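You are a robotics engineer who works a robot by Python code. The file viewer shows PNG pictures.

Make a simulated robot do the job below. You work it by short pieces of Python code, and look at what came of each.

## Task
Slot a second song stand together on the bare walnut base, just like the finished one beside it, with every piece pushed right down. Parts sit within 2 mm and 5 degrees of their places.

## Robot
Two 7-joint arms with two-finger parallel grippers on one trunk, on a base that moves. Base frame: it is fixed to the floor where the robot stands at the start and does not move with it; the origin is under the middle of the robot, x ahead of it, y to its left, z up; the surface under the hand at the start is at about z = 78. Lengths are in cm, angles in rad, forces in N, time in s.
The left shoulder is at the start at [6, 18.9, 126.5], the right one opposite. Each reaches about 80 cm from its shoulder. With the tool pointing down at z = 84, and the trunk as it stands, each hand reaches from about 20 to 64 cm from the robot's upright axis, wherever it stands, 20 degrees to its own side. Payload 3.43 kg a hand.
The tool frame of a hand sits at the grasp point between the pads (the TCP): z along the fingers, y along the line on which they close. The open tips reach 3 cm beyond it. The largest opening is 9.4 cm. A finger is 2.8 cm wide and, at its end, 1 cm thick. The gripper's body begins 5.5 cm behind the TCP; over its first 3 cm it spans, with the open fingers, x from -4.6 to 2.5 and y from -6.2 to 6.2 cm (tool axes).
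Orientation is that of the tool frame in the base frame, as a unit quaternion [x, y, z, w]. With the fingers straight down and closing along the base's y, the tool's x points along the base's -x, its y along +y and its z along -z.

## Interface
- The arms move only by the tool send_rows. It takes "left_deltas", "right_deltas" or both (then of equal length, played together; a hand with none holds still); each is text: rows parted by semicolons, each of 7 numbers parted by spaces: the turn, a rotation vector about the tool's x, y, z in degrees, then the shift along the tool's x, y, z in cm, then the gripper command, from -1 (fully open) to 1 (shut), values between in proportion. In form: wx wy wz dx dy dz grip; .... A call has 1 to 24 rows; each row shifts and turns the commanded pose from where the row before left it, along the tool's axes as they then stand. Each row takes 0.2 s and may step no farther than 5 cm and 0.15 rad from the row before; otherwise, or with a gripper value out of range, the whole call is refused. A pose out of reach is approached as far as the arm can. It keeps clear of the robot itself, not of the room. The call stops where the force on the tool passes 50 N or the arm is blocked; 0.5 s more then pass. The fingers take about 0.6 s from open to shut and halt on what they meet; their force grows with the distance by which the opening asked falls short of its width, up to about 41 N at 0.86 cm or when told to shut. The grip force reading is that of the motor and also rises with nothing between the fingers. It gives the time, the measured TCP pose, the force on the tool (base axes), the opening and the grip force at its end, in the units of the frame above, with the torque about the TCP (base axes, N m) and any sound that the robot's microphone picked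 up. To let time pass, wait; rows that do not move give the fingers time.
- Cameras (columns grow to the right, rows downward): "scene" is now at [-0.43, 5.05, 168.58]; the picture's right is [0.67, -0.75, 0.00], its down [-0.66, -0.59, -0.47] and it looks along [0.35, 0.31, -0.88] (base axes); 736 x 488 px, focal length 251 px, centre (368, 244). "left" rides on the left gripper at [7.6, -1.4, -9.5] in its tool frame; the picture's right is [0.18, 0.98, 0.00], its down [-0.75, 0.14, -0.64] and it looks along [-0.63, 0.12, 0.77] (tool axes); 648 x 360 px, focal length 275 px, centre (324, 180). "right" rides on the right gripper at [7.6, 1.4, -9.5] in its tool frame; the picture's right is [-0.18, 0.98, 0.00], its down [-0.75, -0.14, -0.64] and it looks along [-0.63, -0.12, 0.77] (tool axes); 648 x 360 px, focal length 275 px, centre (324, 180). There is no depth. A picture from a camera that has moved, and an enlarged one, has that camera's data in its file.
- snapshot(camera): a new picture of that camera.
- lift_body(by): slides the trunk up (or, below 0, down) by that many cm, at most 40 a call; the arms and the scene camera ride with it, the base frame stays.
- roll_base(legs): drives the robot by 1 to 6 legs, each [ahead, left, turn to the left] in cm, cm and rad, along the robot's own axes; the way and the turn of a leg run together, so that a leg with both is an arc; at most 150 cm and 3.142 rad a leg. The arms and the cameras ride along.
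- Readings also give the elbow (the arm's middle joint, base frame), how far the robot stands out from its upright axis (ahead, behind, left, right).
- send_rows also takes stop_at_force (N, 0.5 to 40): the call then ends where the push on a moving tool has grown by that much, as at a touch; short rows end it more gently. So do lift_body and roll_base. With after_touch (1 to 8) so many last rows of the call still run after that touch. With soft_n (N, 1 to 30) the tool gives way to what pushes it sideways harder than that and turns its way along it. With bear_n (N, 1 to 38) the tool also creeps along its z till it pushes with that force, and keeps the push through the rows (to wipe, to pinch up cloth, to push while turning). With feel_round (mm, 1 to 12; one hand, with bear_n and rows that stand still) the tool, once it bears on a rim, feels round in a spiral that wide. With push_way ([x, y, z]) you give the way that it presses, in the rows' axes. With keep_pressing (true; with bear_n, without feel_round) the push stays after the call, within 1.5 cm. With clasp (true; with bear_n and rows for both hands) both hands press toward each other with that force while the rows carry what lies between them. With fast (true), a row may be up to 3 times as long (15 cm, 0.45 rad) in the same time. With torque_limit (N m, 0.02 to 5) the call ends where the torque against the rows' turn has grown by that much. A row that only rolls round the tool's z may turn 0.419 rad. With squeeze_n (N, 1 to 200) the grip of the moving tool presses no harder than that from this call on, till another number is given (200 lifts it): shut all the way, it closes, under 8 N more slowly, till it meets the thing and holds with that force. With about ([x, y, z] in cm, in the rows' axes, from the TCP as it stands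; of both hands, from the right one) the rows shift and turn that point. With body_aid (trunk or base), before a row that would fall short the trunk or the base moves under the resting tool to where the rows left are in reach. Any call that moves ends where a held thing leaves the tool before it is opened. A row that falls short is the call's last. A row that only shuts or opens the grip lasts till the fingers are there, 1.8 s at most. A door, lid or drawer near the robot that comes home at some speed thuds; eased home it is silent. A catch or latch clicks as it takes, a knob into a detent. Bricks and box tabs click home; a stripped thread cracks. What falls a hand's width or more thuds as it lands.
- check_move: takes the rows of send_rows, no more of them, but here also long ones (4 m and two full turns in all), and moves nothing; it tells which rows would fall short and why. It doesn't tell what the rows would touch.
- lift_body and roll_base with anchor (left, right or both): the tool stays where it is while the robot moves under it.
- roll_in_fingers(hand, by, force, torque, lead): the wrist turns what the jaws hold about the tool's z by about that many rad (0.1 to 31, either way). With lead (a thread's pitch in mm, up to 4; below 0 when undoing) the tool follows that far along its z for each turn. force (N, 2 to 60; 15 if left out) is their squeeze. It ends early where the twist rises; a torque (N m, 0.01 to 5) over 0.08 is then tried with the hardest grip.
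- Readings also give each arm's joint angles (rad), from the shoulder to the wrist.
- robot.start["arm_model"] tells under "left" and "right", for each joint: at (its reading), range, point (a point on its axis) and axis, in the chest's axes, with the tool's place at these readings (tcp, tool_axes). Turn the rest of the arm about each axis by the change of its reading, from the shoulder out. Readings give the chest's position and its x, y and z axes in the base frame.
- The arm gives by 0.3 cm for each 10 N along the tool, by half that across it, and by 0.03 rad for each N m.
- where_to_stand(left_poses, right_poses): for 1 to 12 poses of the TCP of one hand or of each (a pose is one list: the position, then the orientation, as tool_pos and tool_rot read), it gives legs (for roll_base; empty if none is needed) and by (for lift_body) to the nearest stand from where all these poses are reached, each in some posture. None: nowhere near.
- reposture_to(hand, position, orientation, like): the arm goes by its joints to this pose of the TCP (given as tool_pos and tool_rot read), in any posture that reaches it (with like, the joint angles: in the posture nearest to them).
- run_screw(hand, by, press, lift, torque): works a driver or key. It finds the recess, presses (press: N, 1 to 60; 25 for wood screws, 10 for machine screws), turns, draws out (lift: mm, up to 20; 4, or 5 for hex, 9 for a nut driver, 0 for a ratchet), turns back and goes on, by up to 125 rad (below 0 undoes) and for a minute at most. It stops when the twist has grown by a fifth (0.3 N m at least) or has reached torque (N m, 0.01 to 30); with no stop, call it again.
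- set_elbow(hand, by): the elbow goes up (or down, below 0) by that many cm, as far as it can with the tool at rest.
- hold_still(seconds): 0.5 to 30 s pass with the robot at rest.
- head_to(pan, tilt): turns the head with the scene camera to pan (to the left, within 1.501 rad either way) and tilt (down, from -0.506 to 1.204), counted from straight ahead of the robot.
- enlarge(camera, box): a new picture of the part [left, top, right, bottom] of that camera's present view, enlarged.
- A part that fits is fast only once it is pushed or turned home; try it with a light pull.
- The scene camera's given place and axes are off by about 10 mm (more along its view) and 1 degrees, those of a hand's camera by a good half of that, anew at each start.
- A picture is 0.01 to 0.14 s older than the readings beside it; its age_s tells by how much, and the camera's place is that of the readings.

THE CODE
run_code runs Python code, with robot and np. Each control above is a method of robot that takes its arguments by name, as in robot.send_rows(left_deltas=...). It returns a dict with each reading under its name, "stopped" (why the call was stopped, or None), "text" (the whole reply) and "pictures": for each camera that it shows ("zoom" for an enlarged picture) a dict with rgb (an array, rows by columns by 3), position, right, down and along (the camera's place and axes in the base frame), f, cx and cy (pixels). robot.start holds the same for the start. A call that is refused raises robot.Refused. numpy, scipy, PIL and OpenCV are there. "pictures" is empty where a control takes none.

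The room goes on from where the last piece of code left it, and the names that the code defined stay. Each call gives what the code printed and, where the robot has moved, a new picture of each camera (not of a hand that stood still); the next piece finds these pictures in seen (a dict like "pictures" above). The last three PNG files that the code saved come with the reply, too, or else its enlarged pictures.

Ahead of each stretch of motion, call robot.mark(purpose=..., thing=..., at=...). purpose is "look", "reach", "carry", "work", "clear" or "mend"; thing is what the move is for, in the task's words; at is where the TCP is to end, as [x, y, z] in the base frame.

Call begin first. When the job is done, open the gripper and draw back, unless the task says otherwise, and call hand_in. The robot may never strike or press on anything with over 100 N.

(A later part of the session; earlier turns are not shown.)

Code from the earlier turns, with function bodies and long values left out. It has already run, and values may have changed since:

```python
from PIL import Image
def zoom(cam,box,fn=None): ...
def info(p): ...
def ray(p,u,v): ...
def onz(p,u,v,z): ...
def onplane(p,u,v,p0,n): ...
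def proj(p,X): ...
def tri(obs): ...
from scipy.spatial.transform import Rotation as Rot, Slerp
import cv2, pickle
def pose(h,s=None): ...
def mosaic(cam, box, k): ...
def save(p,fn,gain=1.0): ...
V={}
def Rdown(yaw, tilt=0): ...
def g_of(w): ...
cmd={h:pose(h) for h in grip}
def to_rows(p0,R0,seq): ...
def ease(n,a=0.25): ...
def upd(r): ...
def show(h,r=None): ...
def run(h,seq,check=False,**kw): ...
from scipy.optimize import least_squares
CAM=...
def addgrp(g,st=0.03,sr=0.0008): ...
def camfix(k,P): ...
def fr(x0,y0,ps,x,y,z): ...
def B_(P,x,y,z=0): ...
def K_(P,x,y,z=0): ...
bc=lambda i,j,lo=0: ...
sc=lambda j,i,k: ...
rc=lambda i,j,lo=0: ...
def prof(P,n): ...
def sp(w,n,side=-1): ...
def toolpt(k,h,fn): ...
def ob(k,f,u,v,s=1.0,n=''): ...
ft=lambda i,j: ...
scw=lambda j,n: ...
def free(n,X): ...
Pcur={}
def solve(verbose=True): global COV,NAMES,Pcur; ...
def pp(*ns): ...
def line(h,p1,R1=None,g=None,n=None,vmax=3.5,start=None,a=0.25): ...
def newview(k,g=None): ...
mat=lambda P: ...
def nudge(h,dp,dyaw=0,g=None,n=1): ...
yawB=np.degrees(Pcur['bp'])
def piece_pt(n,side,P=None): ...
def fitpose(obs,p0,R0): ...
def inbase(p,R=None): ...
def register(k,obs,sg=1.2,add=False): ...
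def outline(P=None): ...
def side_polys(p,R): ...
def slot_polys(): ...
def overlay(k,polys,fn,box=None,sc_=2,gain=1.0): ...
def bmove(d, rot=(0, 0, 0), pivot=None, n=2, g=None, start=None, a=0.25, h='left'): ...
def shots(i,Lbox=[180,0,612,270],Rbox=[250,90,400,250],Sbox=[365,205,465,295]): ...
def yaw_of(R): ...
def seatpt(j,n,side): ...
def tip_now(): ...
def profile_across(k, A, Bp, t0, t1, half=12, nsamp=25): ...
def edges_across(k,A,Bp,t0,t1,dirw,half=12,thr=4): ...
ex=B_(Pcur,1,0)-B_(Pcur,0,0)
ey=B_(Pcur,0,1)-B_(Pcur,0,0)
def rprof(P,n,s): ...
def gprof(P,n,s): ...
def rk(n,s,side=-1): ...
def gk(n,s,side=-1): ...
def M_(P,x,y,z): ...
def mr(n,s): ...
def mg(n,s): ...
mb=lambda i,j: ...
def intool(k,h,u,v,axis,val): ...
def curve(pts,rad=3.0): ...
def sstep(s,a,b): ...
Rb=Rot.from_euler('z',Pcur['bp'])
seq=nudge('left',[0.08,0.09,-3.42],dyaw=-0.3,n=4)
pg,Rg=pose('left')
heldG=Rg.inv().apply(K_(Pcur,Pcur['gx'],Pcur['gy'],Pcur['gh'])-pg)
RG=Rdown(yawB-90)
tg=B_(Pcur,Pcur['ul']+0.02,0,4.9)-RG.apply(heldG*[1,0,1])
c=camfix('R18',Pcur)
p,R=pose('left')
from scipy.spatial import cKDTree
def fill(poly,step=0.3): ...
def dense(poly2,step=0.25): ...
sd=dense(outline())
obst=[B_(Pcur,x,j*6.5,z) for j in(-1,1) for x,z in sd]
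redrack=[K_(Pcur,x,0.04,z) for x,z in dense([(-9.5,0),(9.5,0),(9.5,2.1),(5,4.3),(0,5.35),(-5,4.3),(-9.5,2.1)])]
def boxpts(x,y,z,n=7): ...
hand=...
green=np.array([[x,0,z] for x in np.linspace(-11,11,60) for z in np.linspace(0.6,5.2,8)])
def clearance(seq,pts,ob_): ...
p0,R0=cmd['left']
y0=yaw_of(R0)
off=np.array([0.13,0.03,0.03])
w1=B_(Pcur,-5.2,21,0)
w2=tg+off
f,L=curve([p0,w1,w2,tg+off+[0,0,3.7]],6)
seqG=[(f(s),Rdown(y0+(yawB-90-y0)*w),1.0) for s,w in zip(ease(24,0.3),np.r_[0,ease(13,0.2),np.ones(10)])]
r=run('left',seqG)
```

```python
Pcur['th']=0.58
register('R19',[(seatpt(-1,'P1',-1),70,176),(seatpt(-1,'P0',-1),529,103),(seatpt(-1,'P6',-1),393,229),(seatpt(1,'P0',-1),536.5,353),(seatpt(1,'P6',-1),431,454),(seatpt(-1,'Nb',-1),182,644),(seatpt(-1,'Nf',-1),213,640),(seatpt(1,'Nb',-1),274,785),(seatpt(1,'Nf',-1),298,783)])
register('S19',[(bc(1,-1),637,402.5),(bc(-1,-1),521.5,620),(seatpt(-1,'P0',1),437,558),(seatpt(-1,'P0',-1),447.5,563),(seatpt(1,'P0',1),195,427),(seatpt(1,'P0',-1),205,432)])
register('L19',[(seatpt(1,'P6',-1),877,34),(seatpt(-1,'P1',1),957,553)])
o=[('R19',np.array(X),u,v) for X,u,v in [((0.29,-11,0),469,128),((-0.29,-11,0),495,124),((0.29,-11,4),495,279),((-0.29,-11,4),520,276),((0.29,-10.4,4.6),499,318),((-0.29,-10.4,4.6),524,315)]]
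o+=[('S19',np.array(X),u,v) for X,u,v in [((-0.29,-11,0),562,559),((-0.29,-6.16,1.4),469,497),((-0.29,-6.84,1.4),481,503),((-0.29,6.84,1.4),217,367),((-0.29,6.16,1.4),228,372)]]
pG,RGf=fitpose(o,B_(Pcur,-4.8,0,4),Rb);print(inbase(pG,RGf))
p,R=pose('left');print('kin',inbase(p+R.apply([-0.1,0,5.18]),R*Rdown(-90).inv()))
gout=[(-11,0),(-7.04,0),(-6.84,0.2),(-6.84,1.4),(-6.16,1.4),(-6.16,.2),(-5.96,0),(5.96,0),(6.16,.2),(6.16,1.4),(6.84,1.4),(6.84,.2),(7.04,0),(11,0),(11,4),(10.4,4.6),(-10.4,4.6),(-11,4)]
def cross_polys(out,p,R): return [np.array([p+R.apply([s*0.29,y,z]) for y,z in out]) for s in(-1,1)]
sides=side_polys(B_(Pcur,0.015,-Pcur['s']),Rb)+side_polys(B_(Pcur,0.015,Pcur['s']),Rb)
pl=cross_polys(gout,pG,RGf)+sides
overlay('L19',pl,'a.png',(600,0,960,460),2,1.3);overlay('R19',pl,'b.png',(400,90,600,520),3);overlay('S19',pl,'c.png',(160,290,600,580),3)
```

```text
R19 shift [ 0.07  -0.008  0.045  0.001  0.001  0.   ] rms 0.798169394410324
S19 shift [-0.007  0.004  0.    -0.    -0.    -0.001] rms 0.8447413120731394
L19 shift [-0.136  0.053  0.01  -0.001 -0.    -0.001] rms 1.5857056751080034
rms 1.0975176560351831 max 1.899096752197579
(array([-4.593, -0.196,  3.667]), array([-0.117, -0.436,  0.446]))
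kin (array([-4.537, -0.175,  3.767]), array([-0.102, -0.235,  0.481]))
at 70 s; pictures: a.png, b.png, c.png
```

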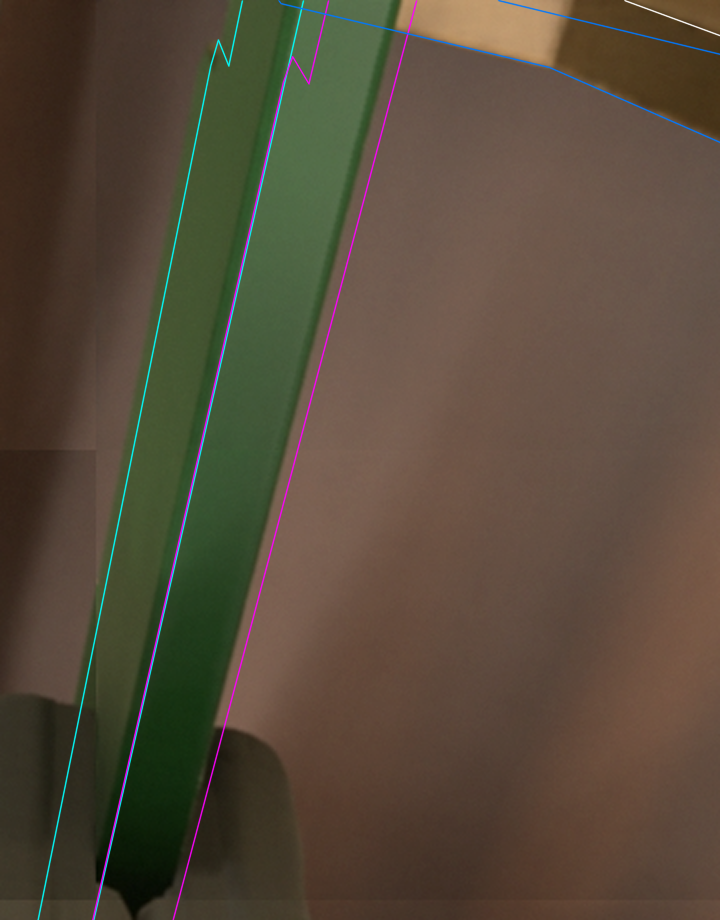

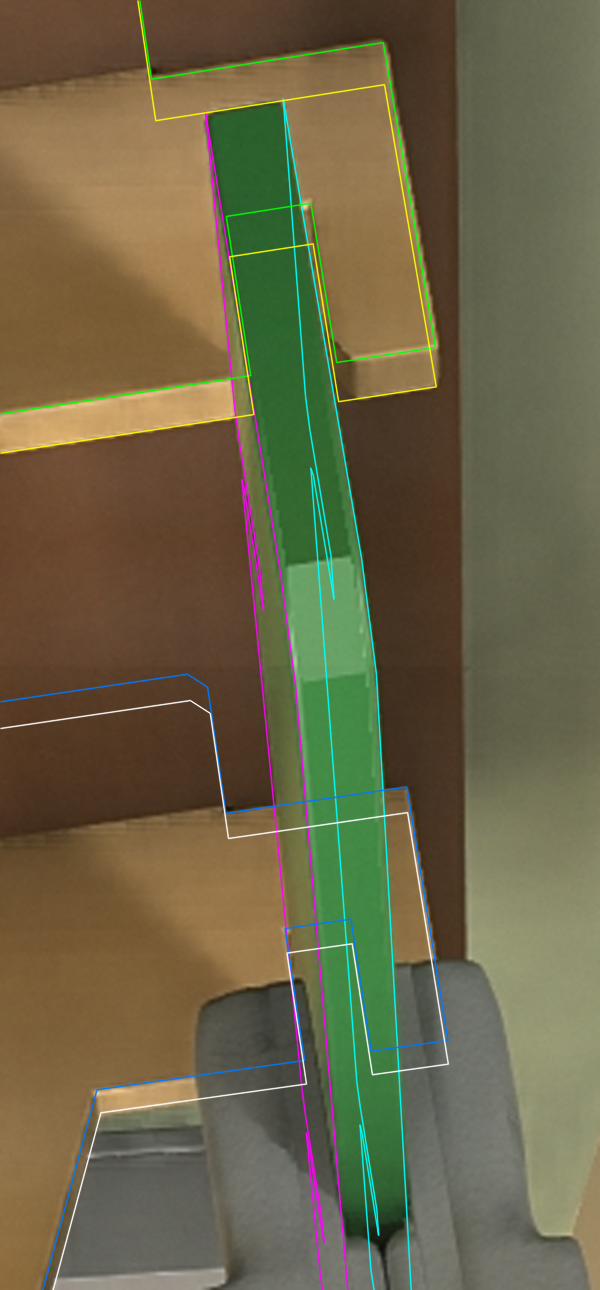

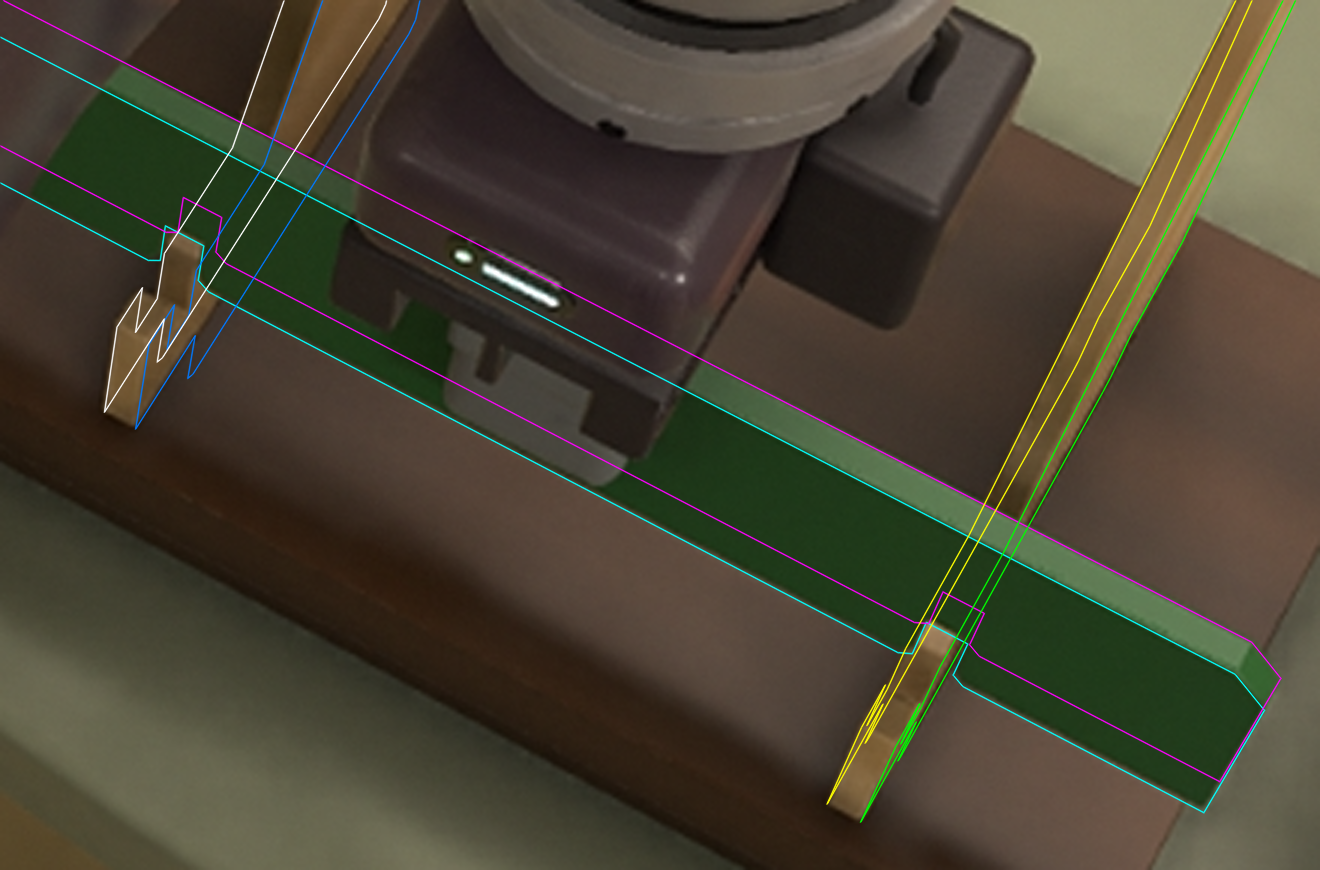

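```python
seq=bmove([-0.17,0.2,-0.3],(0.05,0.2,-0.45),pivot=pG,n=3)
seq+=bmove([0,0,-2.6],n=12,start=seq[-1][:2],a=0.15)
r=run('left',seq,stop_at_force=6)
p,R=pose('left');print('kin',inbase(p+R.apply([-0.1,0,5.18]),R*Rdown(-90).inv()))
if not r['stopped']:
    robot.mark(purpose='work',thing='green rail',at=[38.0,20.8,86.0])
    r=run('left',bmove([0,0,-1.4],n=7,a=0),stop_at_force=24)
    p,R=pose('left');print('kin',inbase(p+R.apply([-0.1,0,5.18]),R*Rdown(-90).inv()))
shots(20,Lbox=[108,0,540,270],Rbox=[270,80,420,255],Sbox=[365,205,465,295])
```

```text
left t 73.6 pos [37.76 20.99 86.66] ypr [-80.183  -0.014   0.161] F [1.0, 0.3, 0.1] T [-0.03, -0.02, 0.04] w 0.48 gf 40.7 stop None
kin (array([-4.924,  0.275,  0.847]), array([-0.014, -0.161, -0.091]))
left t 75.4 pos [37.89 20.94 85.94] ypr [-79.934   0.133   0.337] F [-0.2, -2.6, 22.4] T [-0.32, 0.03, 0.09] w 0.48 gf 41.2 stop None
kin (array([-4.789,  0.217,  0.127]), array([ 0.134, -0.337,  0.158]))
at 75 s; pictures: scene, left, a.png, b.png, c.png
```

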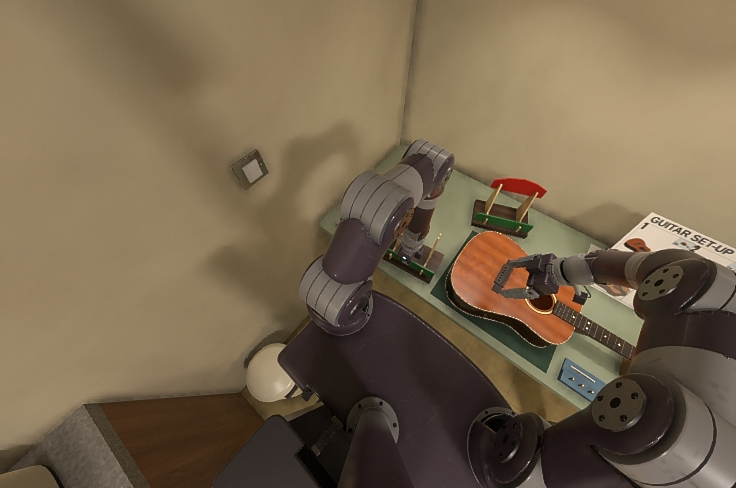

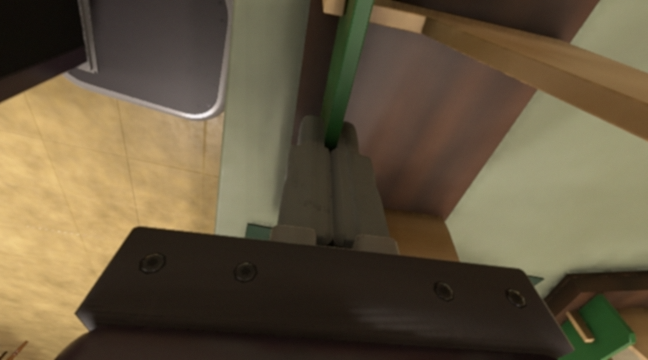

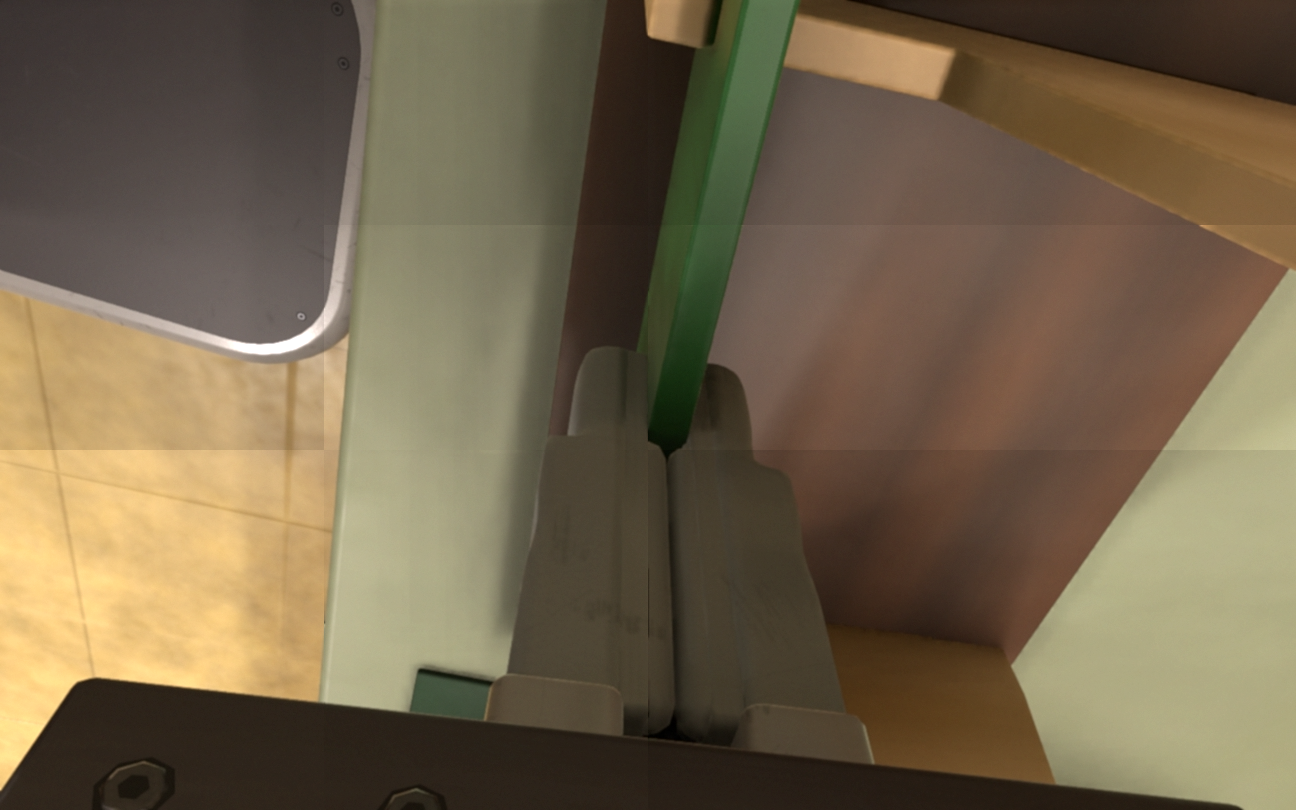

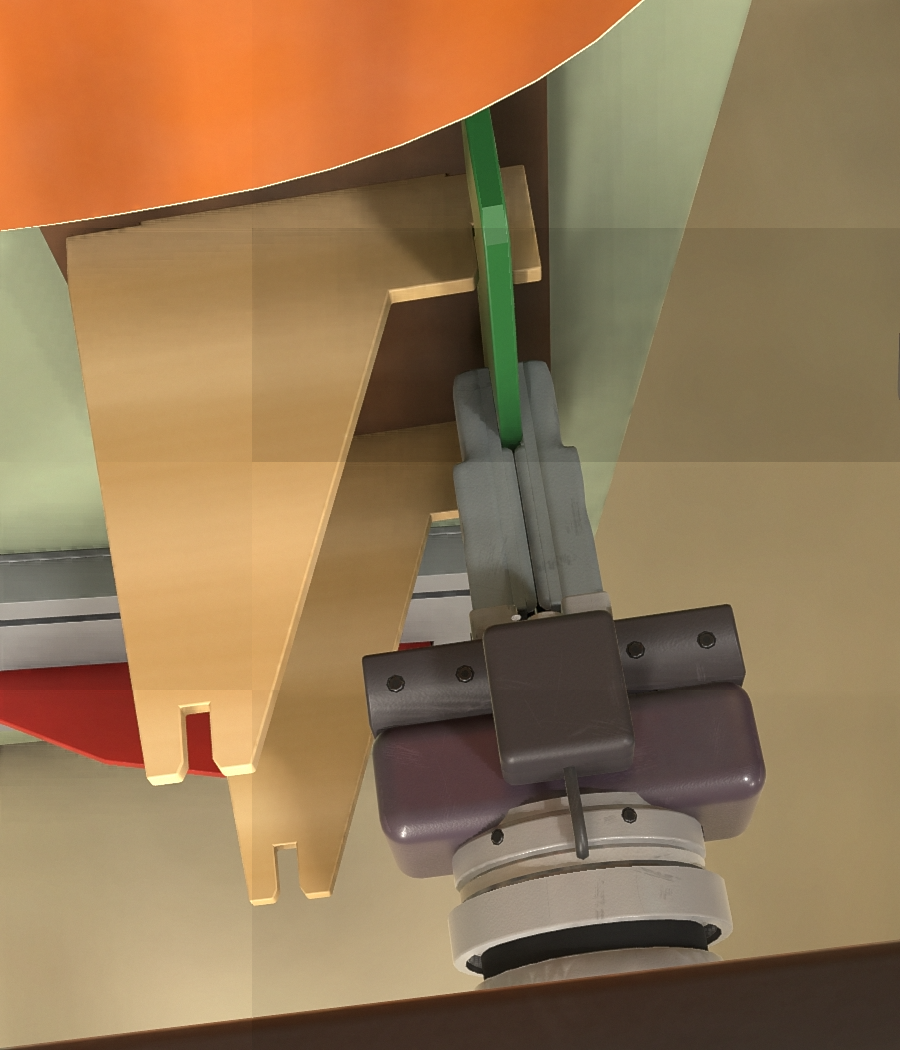

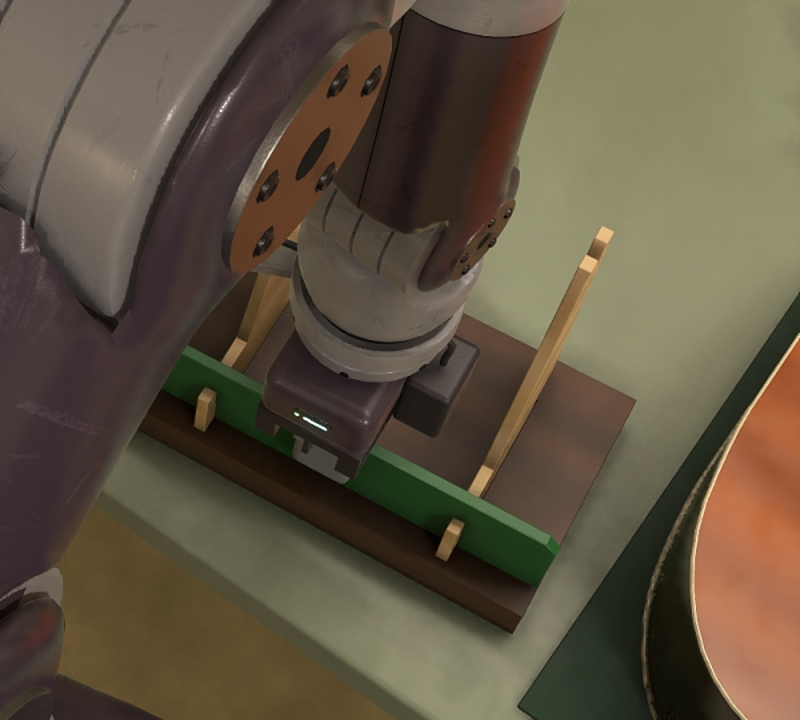

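```python
register('R20',[(seatpt(-1,'P1',-1),66,238),(seatpt(-1,'P0',-1),524,165),(seatpt(-1,'P6',-1),389,291),(seatpt(1,'P6',-1),428,514)])
register('S20',[(bc(1,-1),637,400.5),(bc(-1,-1),522,618),(seatpt(-1,'P0',1),436,555),(seatpt(-1,'P0',-1),447,561),(seatpt(1,'P0',1),194,427),(seatpt(1,'P0',-1),204,432)])
o=[('R20',np.array(X),u,v) for X,u,v in [((0.29,-11,4),481,208),((-0.29,-11,4),505,205),((0.29,-10.4,4.6),485,245),((-0.29,-10.4,4.6),509,242)]]
o+=[('S20',np.array(X),u,v) for X,u,v in [((-0.29,-11,0),537,587),((-0.29,-11,4),555,557),((0.29,-11,4),560,547),((-0.29,-10.4,4.6),546,546),((0.29,-10.4,4.6),551,535)]]
def fit_t(o,p0,R0):
    cams={k:camfix(k,Pcur) for k in set(a[0] for a in o)}
    s=least_squares(lambda x:np.concatenate([proj(cams[k],p0+x+R0.apply(X))-[u,v] for k,X,u,v in o]),np.zeros(3));print('rms',np.sqrt(np.mean(s.fun**2)));return p0+s.x
pG2=fit_t(o,B_(Pcur,-4.8,0,0.2),Rb);print(inbase(pG2))
pl=cross_polys(gout,pG2,Rb)+sides
overlay('S20',pl,'a.png',(150,320,600,620),3)
Rm=Rot.from_euler('z',Pcur['mp'])
overlay('Sm',cross_polys(gout,M_(Pcur,*inbase(pG2)),Rm)+side_polys(M_(Pcur,0,-6.5,0),Rm)+side_polys(M_(Pcur,0,6.5,0),Rm),'b.png',(80,250,560,480),3)
overlay('R1m',cross_polys(gout,M_(Pcur,*inbase(pG2)),Rm)+side_polys(M_(Pcur,0,6.5,0),Rm),'c.png',(100,200,600,520),2)
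```

```text
R20 shift [ 0.05  -0.022  0.011  0.001  0.001  0.   ] rms 0.6506169089772462
S20 shift [ 0.001  0.001  0.007  0.    -0.     0.   ] rms 0.8521760629404013
rms 1.237813930128898
[-4.809  0.043  0.089]
at 75 s; pictures: a.png, b.png, c.png
```

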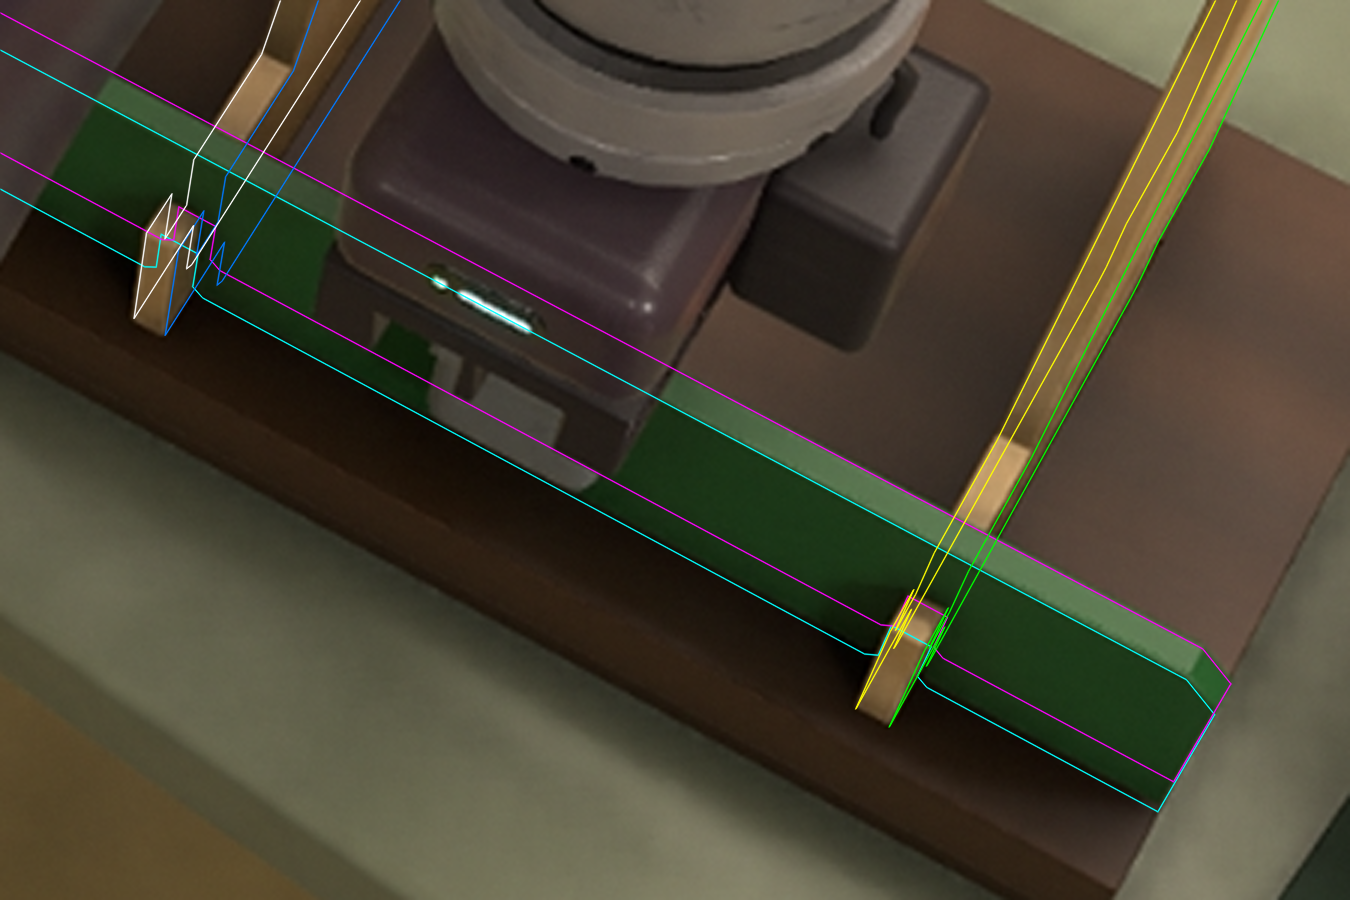

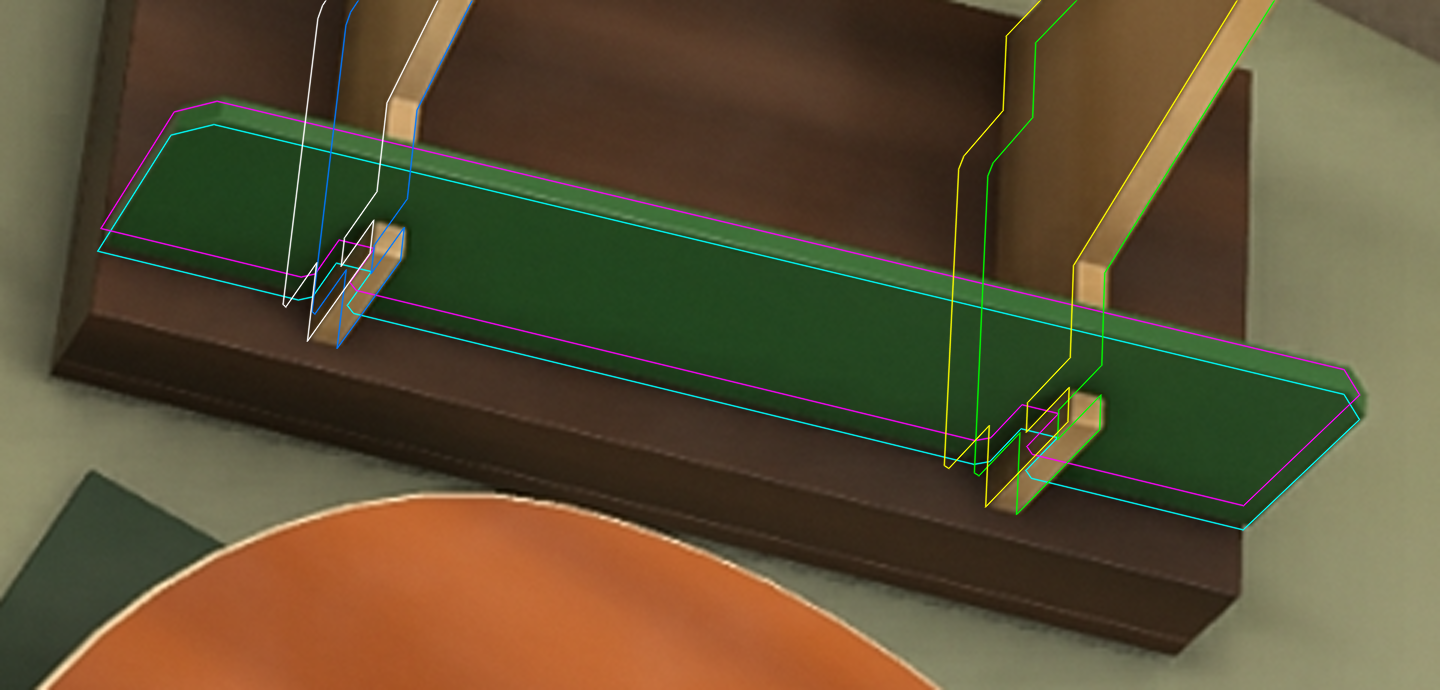

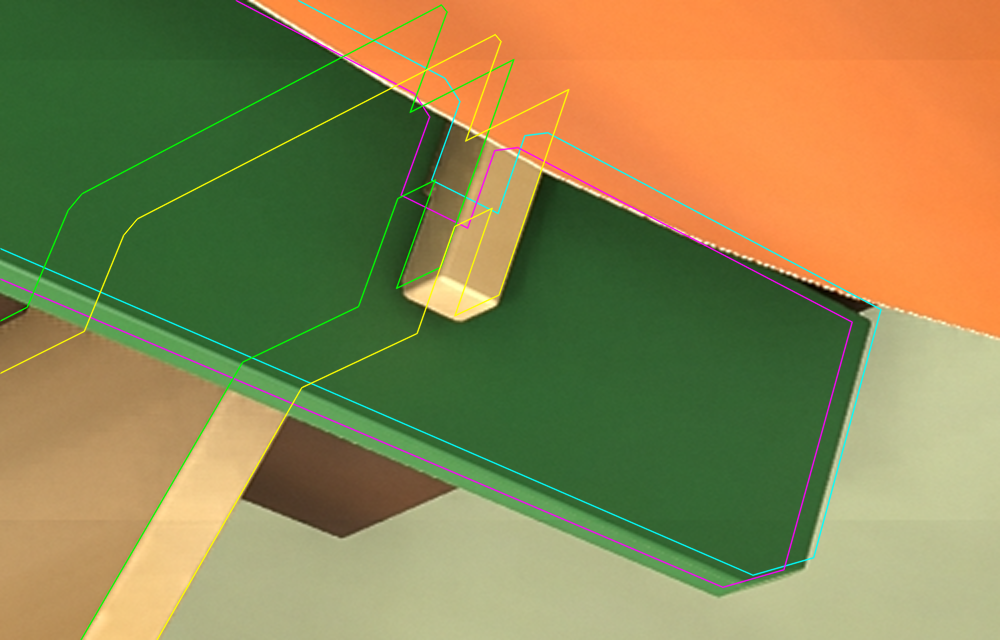

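```python
gr=K_(Pcur,Pcur['rdx'],Pcur['rdy']+0.04,Pcur['rdc']+0.5);print(gr,cmd['left'][0])
p,R=cmd['left'];pu=p+[0,0,0.55]-0.08*ey
seqA=line('left',pu,n=2)+[(pu,R,g_of(3.2))]
tgt=gr+[0.1,0,0.08]
w1=pu-0.6*ex;w1[2]=96.5;w2=B_(Pcur,-5.4,16,0);w2[2]=96.5
f,L=curve([pu,w1,w2,[tgt[0],tgt[1],93],tgt],4);print(L)
sl=Slerp([0,1],Rot.concatenate([R,Rdown(-0.05)]))
seqB=[(f(s),sl(min(1,w)),g_of(3.2)) for s,w in zip(ease(24,0.2),np.r_[np.zeros(7),ease(12,0.17),np.ones(5)])]
hand2=np.vstack([boxpts((-1.4,1.4),(-3.9,-1.6),(-5.5,0.5)),boxpts((-1.4,1.4),(1.6,3.9),(-5.5,0.5)),boxpts((-1.4,1.4),(-2.8,-1.6),(0.5,3)),boxpts((-1.4,1.4),(1.6,2.8),(0.5,3)),hand[343:]])
cl=clearance(seqB,hand2,np.array(obst+redrack));print(cl[0])
c=run('left',seqB,check=True);print(c['text'])
if c['text']=='every row is in reach' and cl[0].min()>0.3:
    robot.mark(purpose='clear',thing='green rail',at=pu.round(1).tolist())
    r=run('left',seqA)
    robot.mark(purpose='reach',thing='red crest',at=gr.round(1).tolist())
    r=run('left',seqB);print(cmd['left'][0])
    shots(21,Lbox=[0,0,432,270],Rbox=[230,90,400,255],Sbox=[335,175,465,295])
```

```text
[46.507 47.515 86.146] [37.916 20.893 85.543]
46.58239172727157
[2.  2.  2.  2.2 3.3 5.3 4.4 3.6 3.4 4.3 6.4 8.6 9.3 8.5 7.6 7.1 5.8 5.
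 3.9 2.3 1.6 1.6 1.6 1.6]
every row is in reach
left t 76.3 pos [37.79 20.89 85.9 ] ypr [-80.022   0.147   0.176] F [1.1, -0.5, -0.5] T [0.03, 0.02, 0.0] w 3.17 gf 0.1 stop None
left t 81.6 pos [46.33 47.49 86.32] ypr [ 0.343 -0.345  0.343] F [1.0, 1.0, 0.6] T [-0.05, -0.02, -0.02] w 3.17 gf 0.0 stop None
[46.607 47.515 86.226]
at 82 s; pictures: scene, left, a.png, b.png, c.png
```

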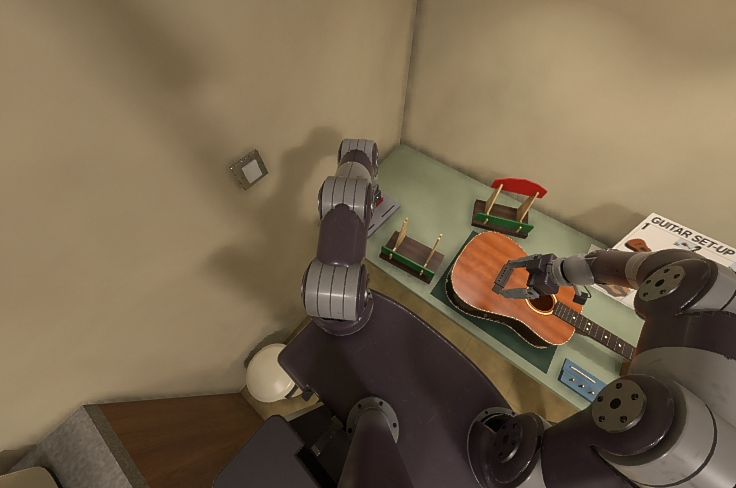

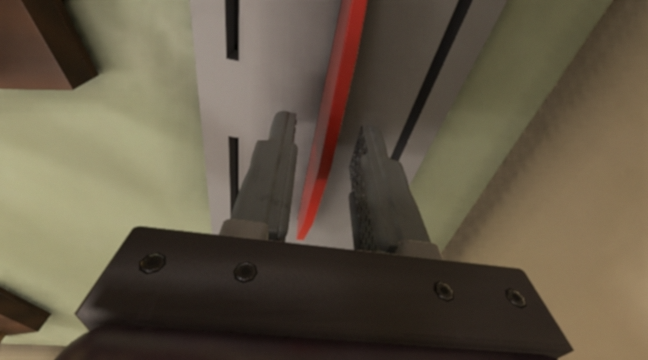

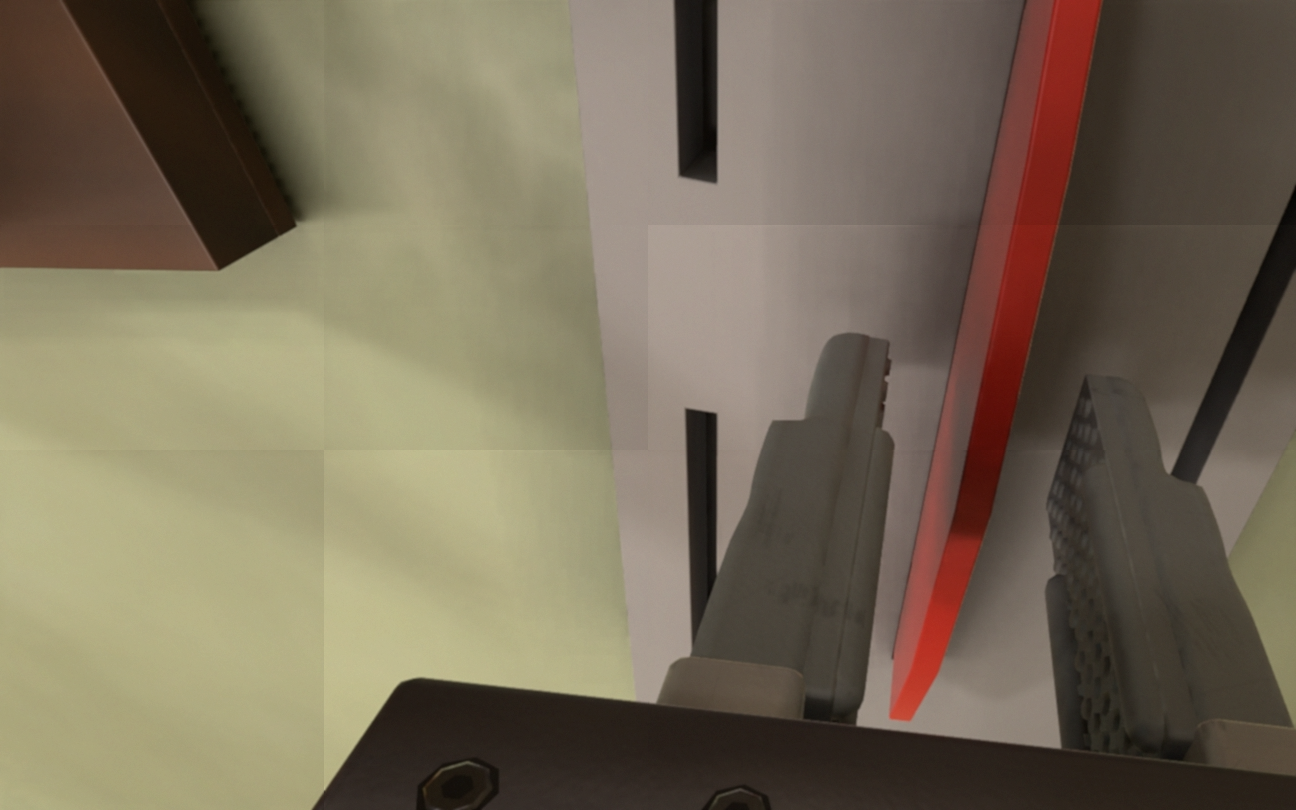

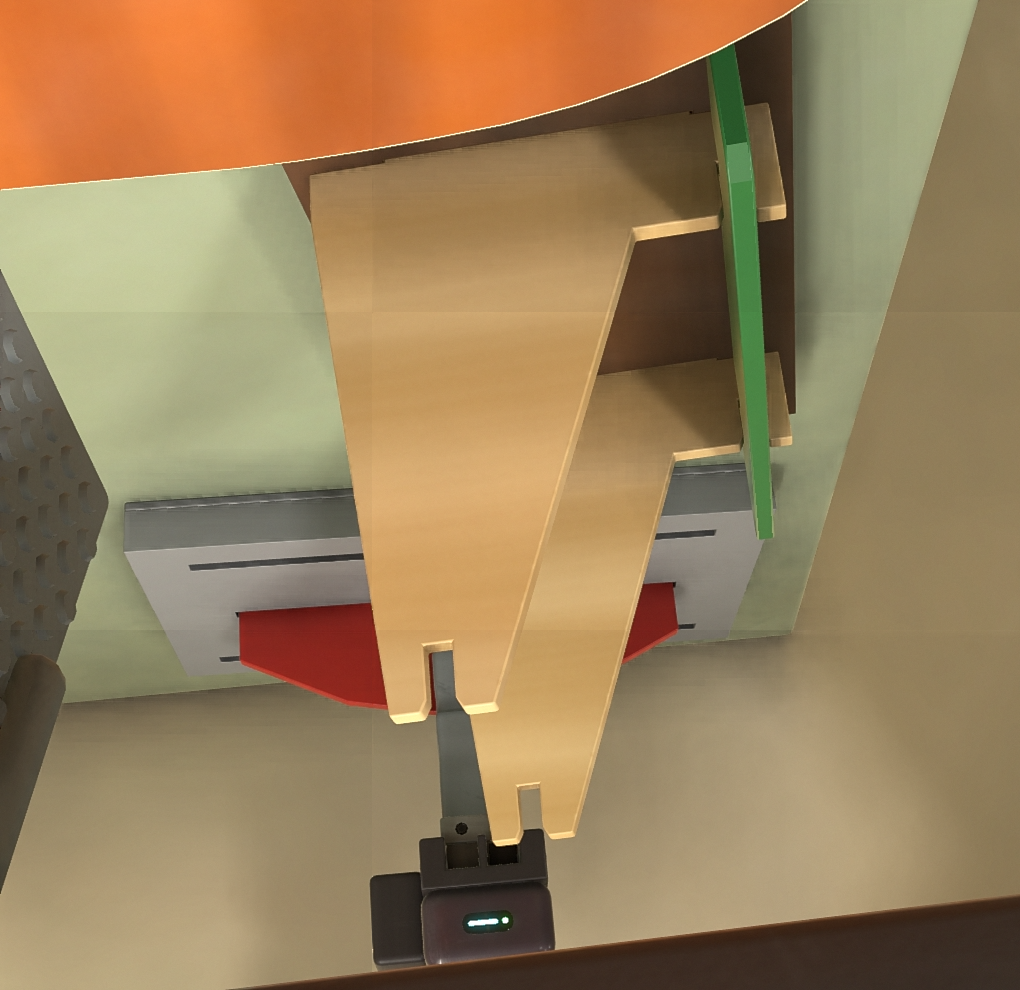

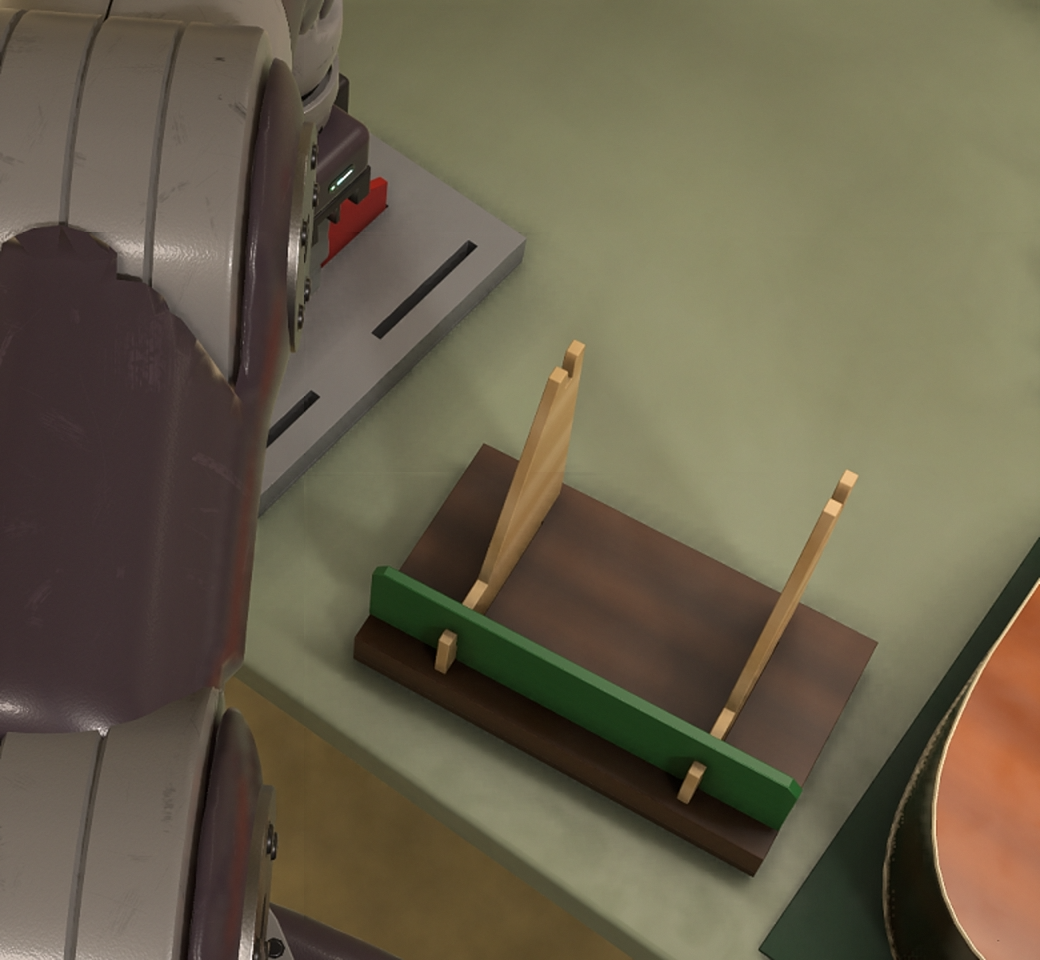

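```python
p,R=pose('left');zt=p[2]-Pcur['rz']-Pcur['rdc'];print(zt)
print((intool('L21','left',952,526,2,zt)+intool('L21','left',987,532,2,zt))/2)
ze=p[2]-Pcur['rz']-Pcur['rde']+0.06
print((intool('L21','left',890,717,2,ze)+intool('L21','left',911,720,2,ze))/2)
zr=p[2]-Pcur['rz']
print(intool('L21','left',1024,3,2,zr-0.03),intool('L21','left',895,655,2,zr+0.06))
# the green rail's top edge in the shut fingers, as the mark of the true middle
for k in ['L18']:
    CAM[k]='left';p,R=pose('left',V[k]['state']);A,Bp=p+R.apply([6,0,0.57]),p+R.apply([2,0,0.57])
    for a_,b_ in [(0.02,0.3),(0.6,0.85)]: print([(float(x),y) for x,y in edges_across(k,A,Bp,a_,b_,R.apply([0,1,0]),half=45,thr=2)])
```

```text
0.6744651580253596
[-0.48   0.202  0.674]
[-9.622  0.108  3.96 ]
[ 6.022 -0.134  5.973] [-9.561 -0.187  6.063]
[(-0.18, -5), (-0.158, 3), (-0.126, -4), (0.41, 11)]
[(-0.584, 18), (-0.551, -15), (-0.175, -10), (-0.145, 2), (-0.115, -8), (0.409, 18), (0.561, 2)]
at 82 s; pictures: none, as the robot has not moved
```

```python
seq=nudge('left',[0.1,0.04,0],dyaw=-0.1,g=g_of(1.5),n=2)
r=run('left',seq+[(seq[-1][0],seq[-1][1],1.0)]*2)
V['L22']=mosaic('left',[216,0,432,270],3)
tr=B_(Pcur,3.42,0,11.9+7.2+0.6);print(tr)
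if 0.3<r['left_grip_width']<1.0 and np.linalg.norm(r['left_ft_force'])<8:
    robot.mark(purpose='carry',thing='red crest',at=tr.round(1).tolist())
    r=run('left',nudge('left',[0,0,6.5],n=7))
V['L23']=mosaic('left',[216,0,432,270],3)
Image.fromarray(np.hstack([V['L22']['rgb'],V['L23']['rgb']])).save('a.png')
V['R23']=mosaic('right',[230,150,400,255],6);save(V['R23'],'b.png')
```

```text
left t 82.7 pos [46.46 47.6  86.13] ypr [0.    0.    0.115] F [-0.3, -0.8, -0.1] T [-0.04, -0.03, -0.19] w 0.45 gf 40.9 stop None
[ 46.059  22.058 100.333]
left t 84.4 pos [46.5  47.82 92.61] ypr [ 0.343 -0.23   0.228] F [-0.1, -0.4, -0.7] T [0.01, 0.01, 0.01] w 0.45 gf 41.0 stop None
at 84 s; pictures: scene, left, a.png, b.png
```

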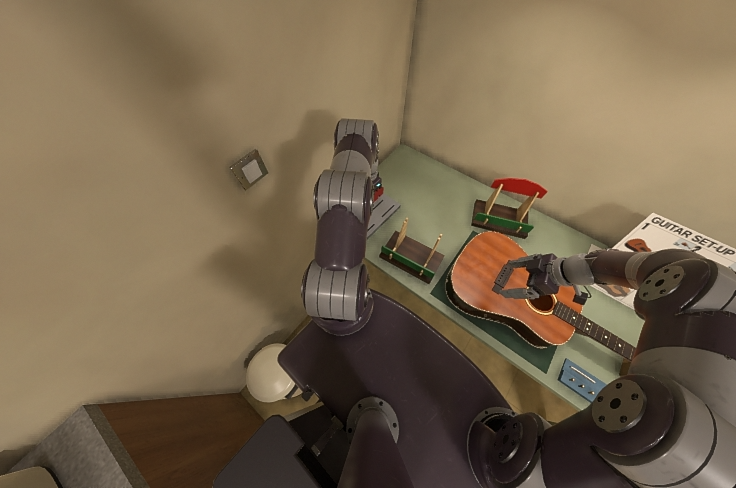

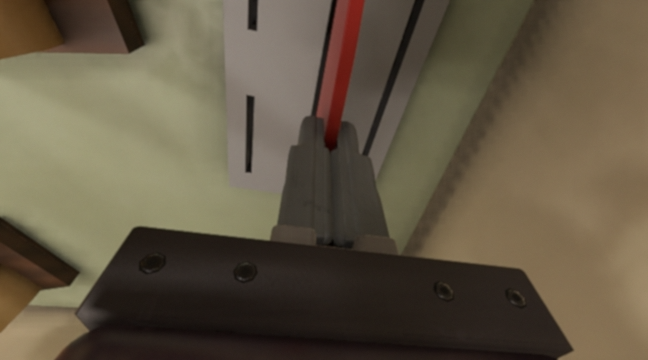

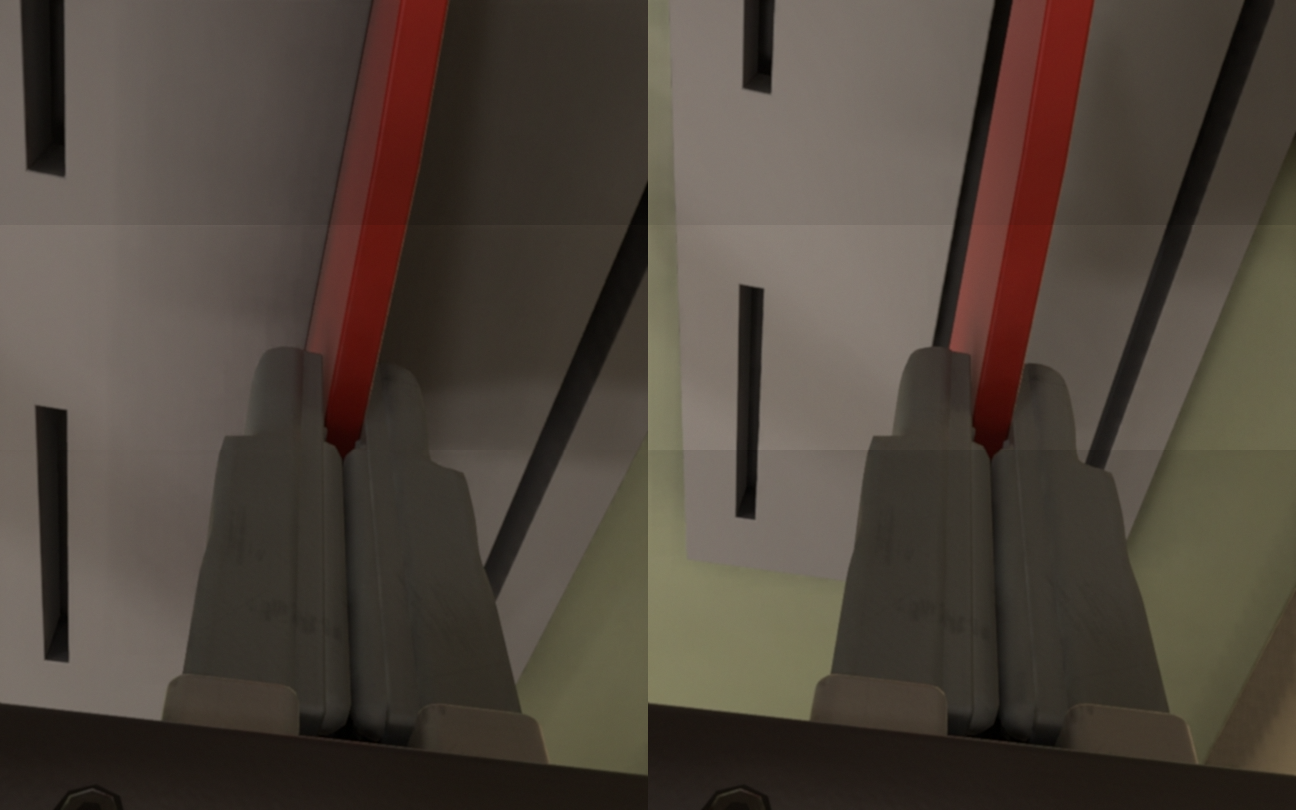

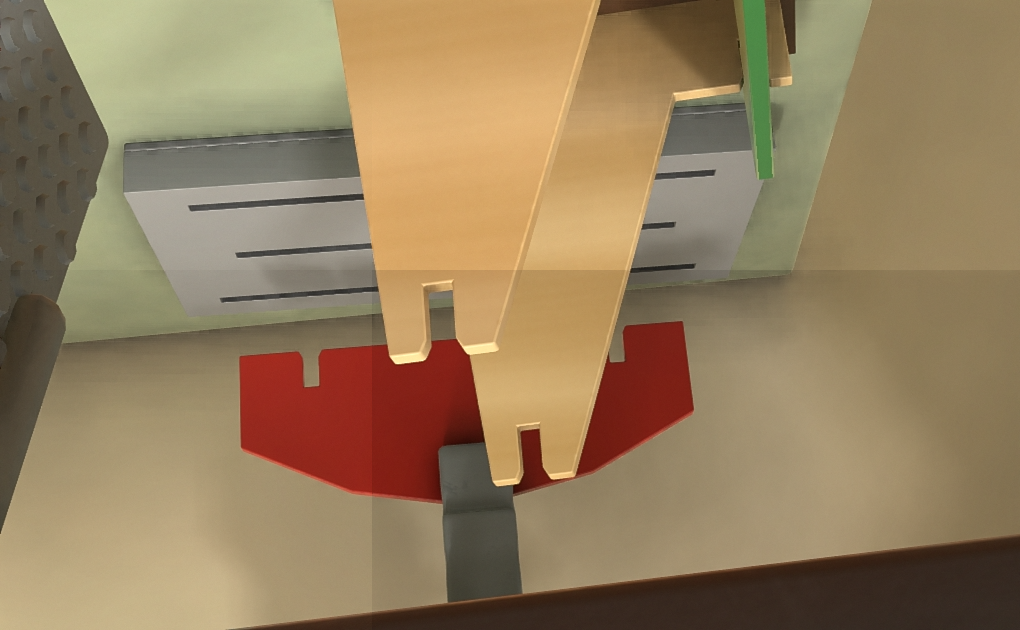

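```python
register('R23',[(bc(-1,1),796,53.5),(seatpt(-1,'Nb',-1),422,284),(seatpt(-1,'Nf',-1),453,280)])
c=camfix('R23',Pcur);p,R=pose('left');Q={}
for n,(u,v) in dict(bl=(239.5,356),br=(683,321),n1a=(304,387.5),n1b=(319.5,386),n2a=(609,362.5),n2b=(624.5,361),el=(241,447),er=(694,409),ql=(351,490),qr=(594,468)).items():
    Q[n]=R.inv().apply(onplane(c,u,v,p+R.apply([0,-0.3,0]),R.apply([0,1,0]))-p);print(n,Q[n])
heldR=np.array([(Q['bl'][0]+Q['br'][0])/2,0,(Q['bl'][2]+Q['br'][2])/2]);print(heldR)
hov=B_(Pcur,3.40,0,15.0+1.0)-RG.apply(heldR)+np.array([0.0,0.0,0.15])
p0,R0=cmd['left'];y0=yaw_of(R0)
f,L=curve([p0,[p0[0]-0.5,p0[1]-3,hov[2]+2.5],hov+[0,0,2.2],hov],5);print(L)
seqR=[(f(s),Rdown(y0+(yawB-90-0.3-y0)*w),1.0) for s,w in zip(ease(23,0.28),np.r_[0,0,ease(15,0.25),np.ones(6)])]
red=np.array([[x,0,z] for x in np.linspace(-9.5,9.5,60) for z in np.linspace(3,heldR[2],8)])
cl=clearance(seqR,np.vstack([hand,red]),np.array(obst));print(cl)
c=run('left',seqR,check=True);print(c['text'])
if c['text']=='every row is in reach' and cl[0].min()>0.7 and cl[1].max()<59 and 7<heldR[2]<8.5:
    r=run('left',seqR);print(cmd['left'][0])
    shots(24,Lbox=[108,0,540,270],Rbox=[250,90,400,255],Sbox=[375,195,475,290])
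```

```text
R23 shift [-0.028  0.01   0.004 -0.001 -0.001  0.   ] rms 0.4198807730133206
bl [-9.529 -0.3    7.787]
br [ 9.442 -0.3    7.8  ]
n1a [-6.861 -0.3    6.179]
n1b [-6.212 -0.3    6.19 ]
n2a [ 6.062 -0.3    6.209]
n2b [ 6.729 -0.3    6.22 ]
el [-9.524 -0.3    3.841]
er [ 9.429 -0.3    3.879]
ql [-5.078 -0.3    1.658]
qr [ 4.967 -0.3    1.724]
[-0.043  0.     7.794]
37.123651850266135
[[13.  13.  13.1 13.3 13.6 14.  14.5 14.5 12.8 10.6  8.3  6.2  4.8  3.9
   3.6  3.5  3.5  3.4  3.2  2.7  1.9  1.4  1.3]
 [53.7 53.6 53.5 53.3 53.2 52.9 52.5 51.9 51.4 50.5 49.  47.4 45.7 43.7
  41.6 39.5 37.2 35.3 33.8 32.7 32.5 32.5 32.5]]
every row is in reach
left t 89.5 pos [ 45.92  22.03 104.45] ypr [-79.86    0.308   0.19 ] F [-0.7, 0.0, -1.0] T [0.01, 0.03, 0.01] w 0.45 gf 41.4 stop None
[ 46.032  22.097 104.576]
at 89 s; pictures: scene, left, a.png, b.png, c.png
```

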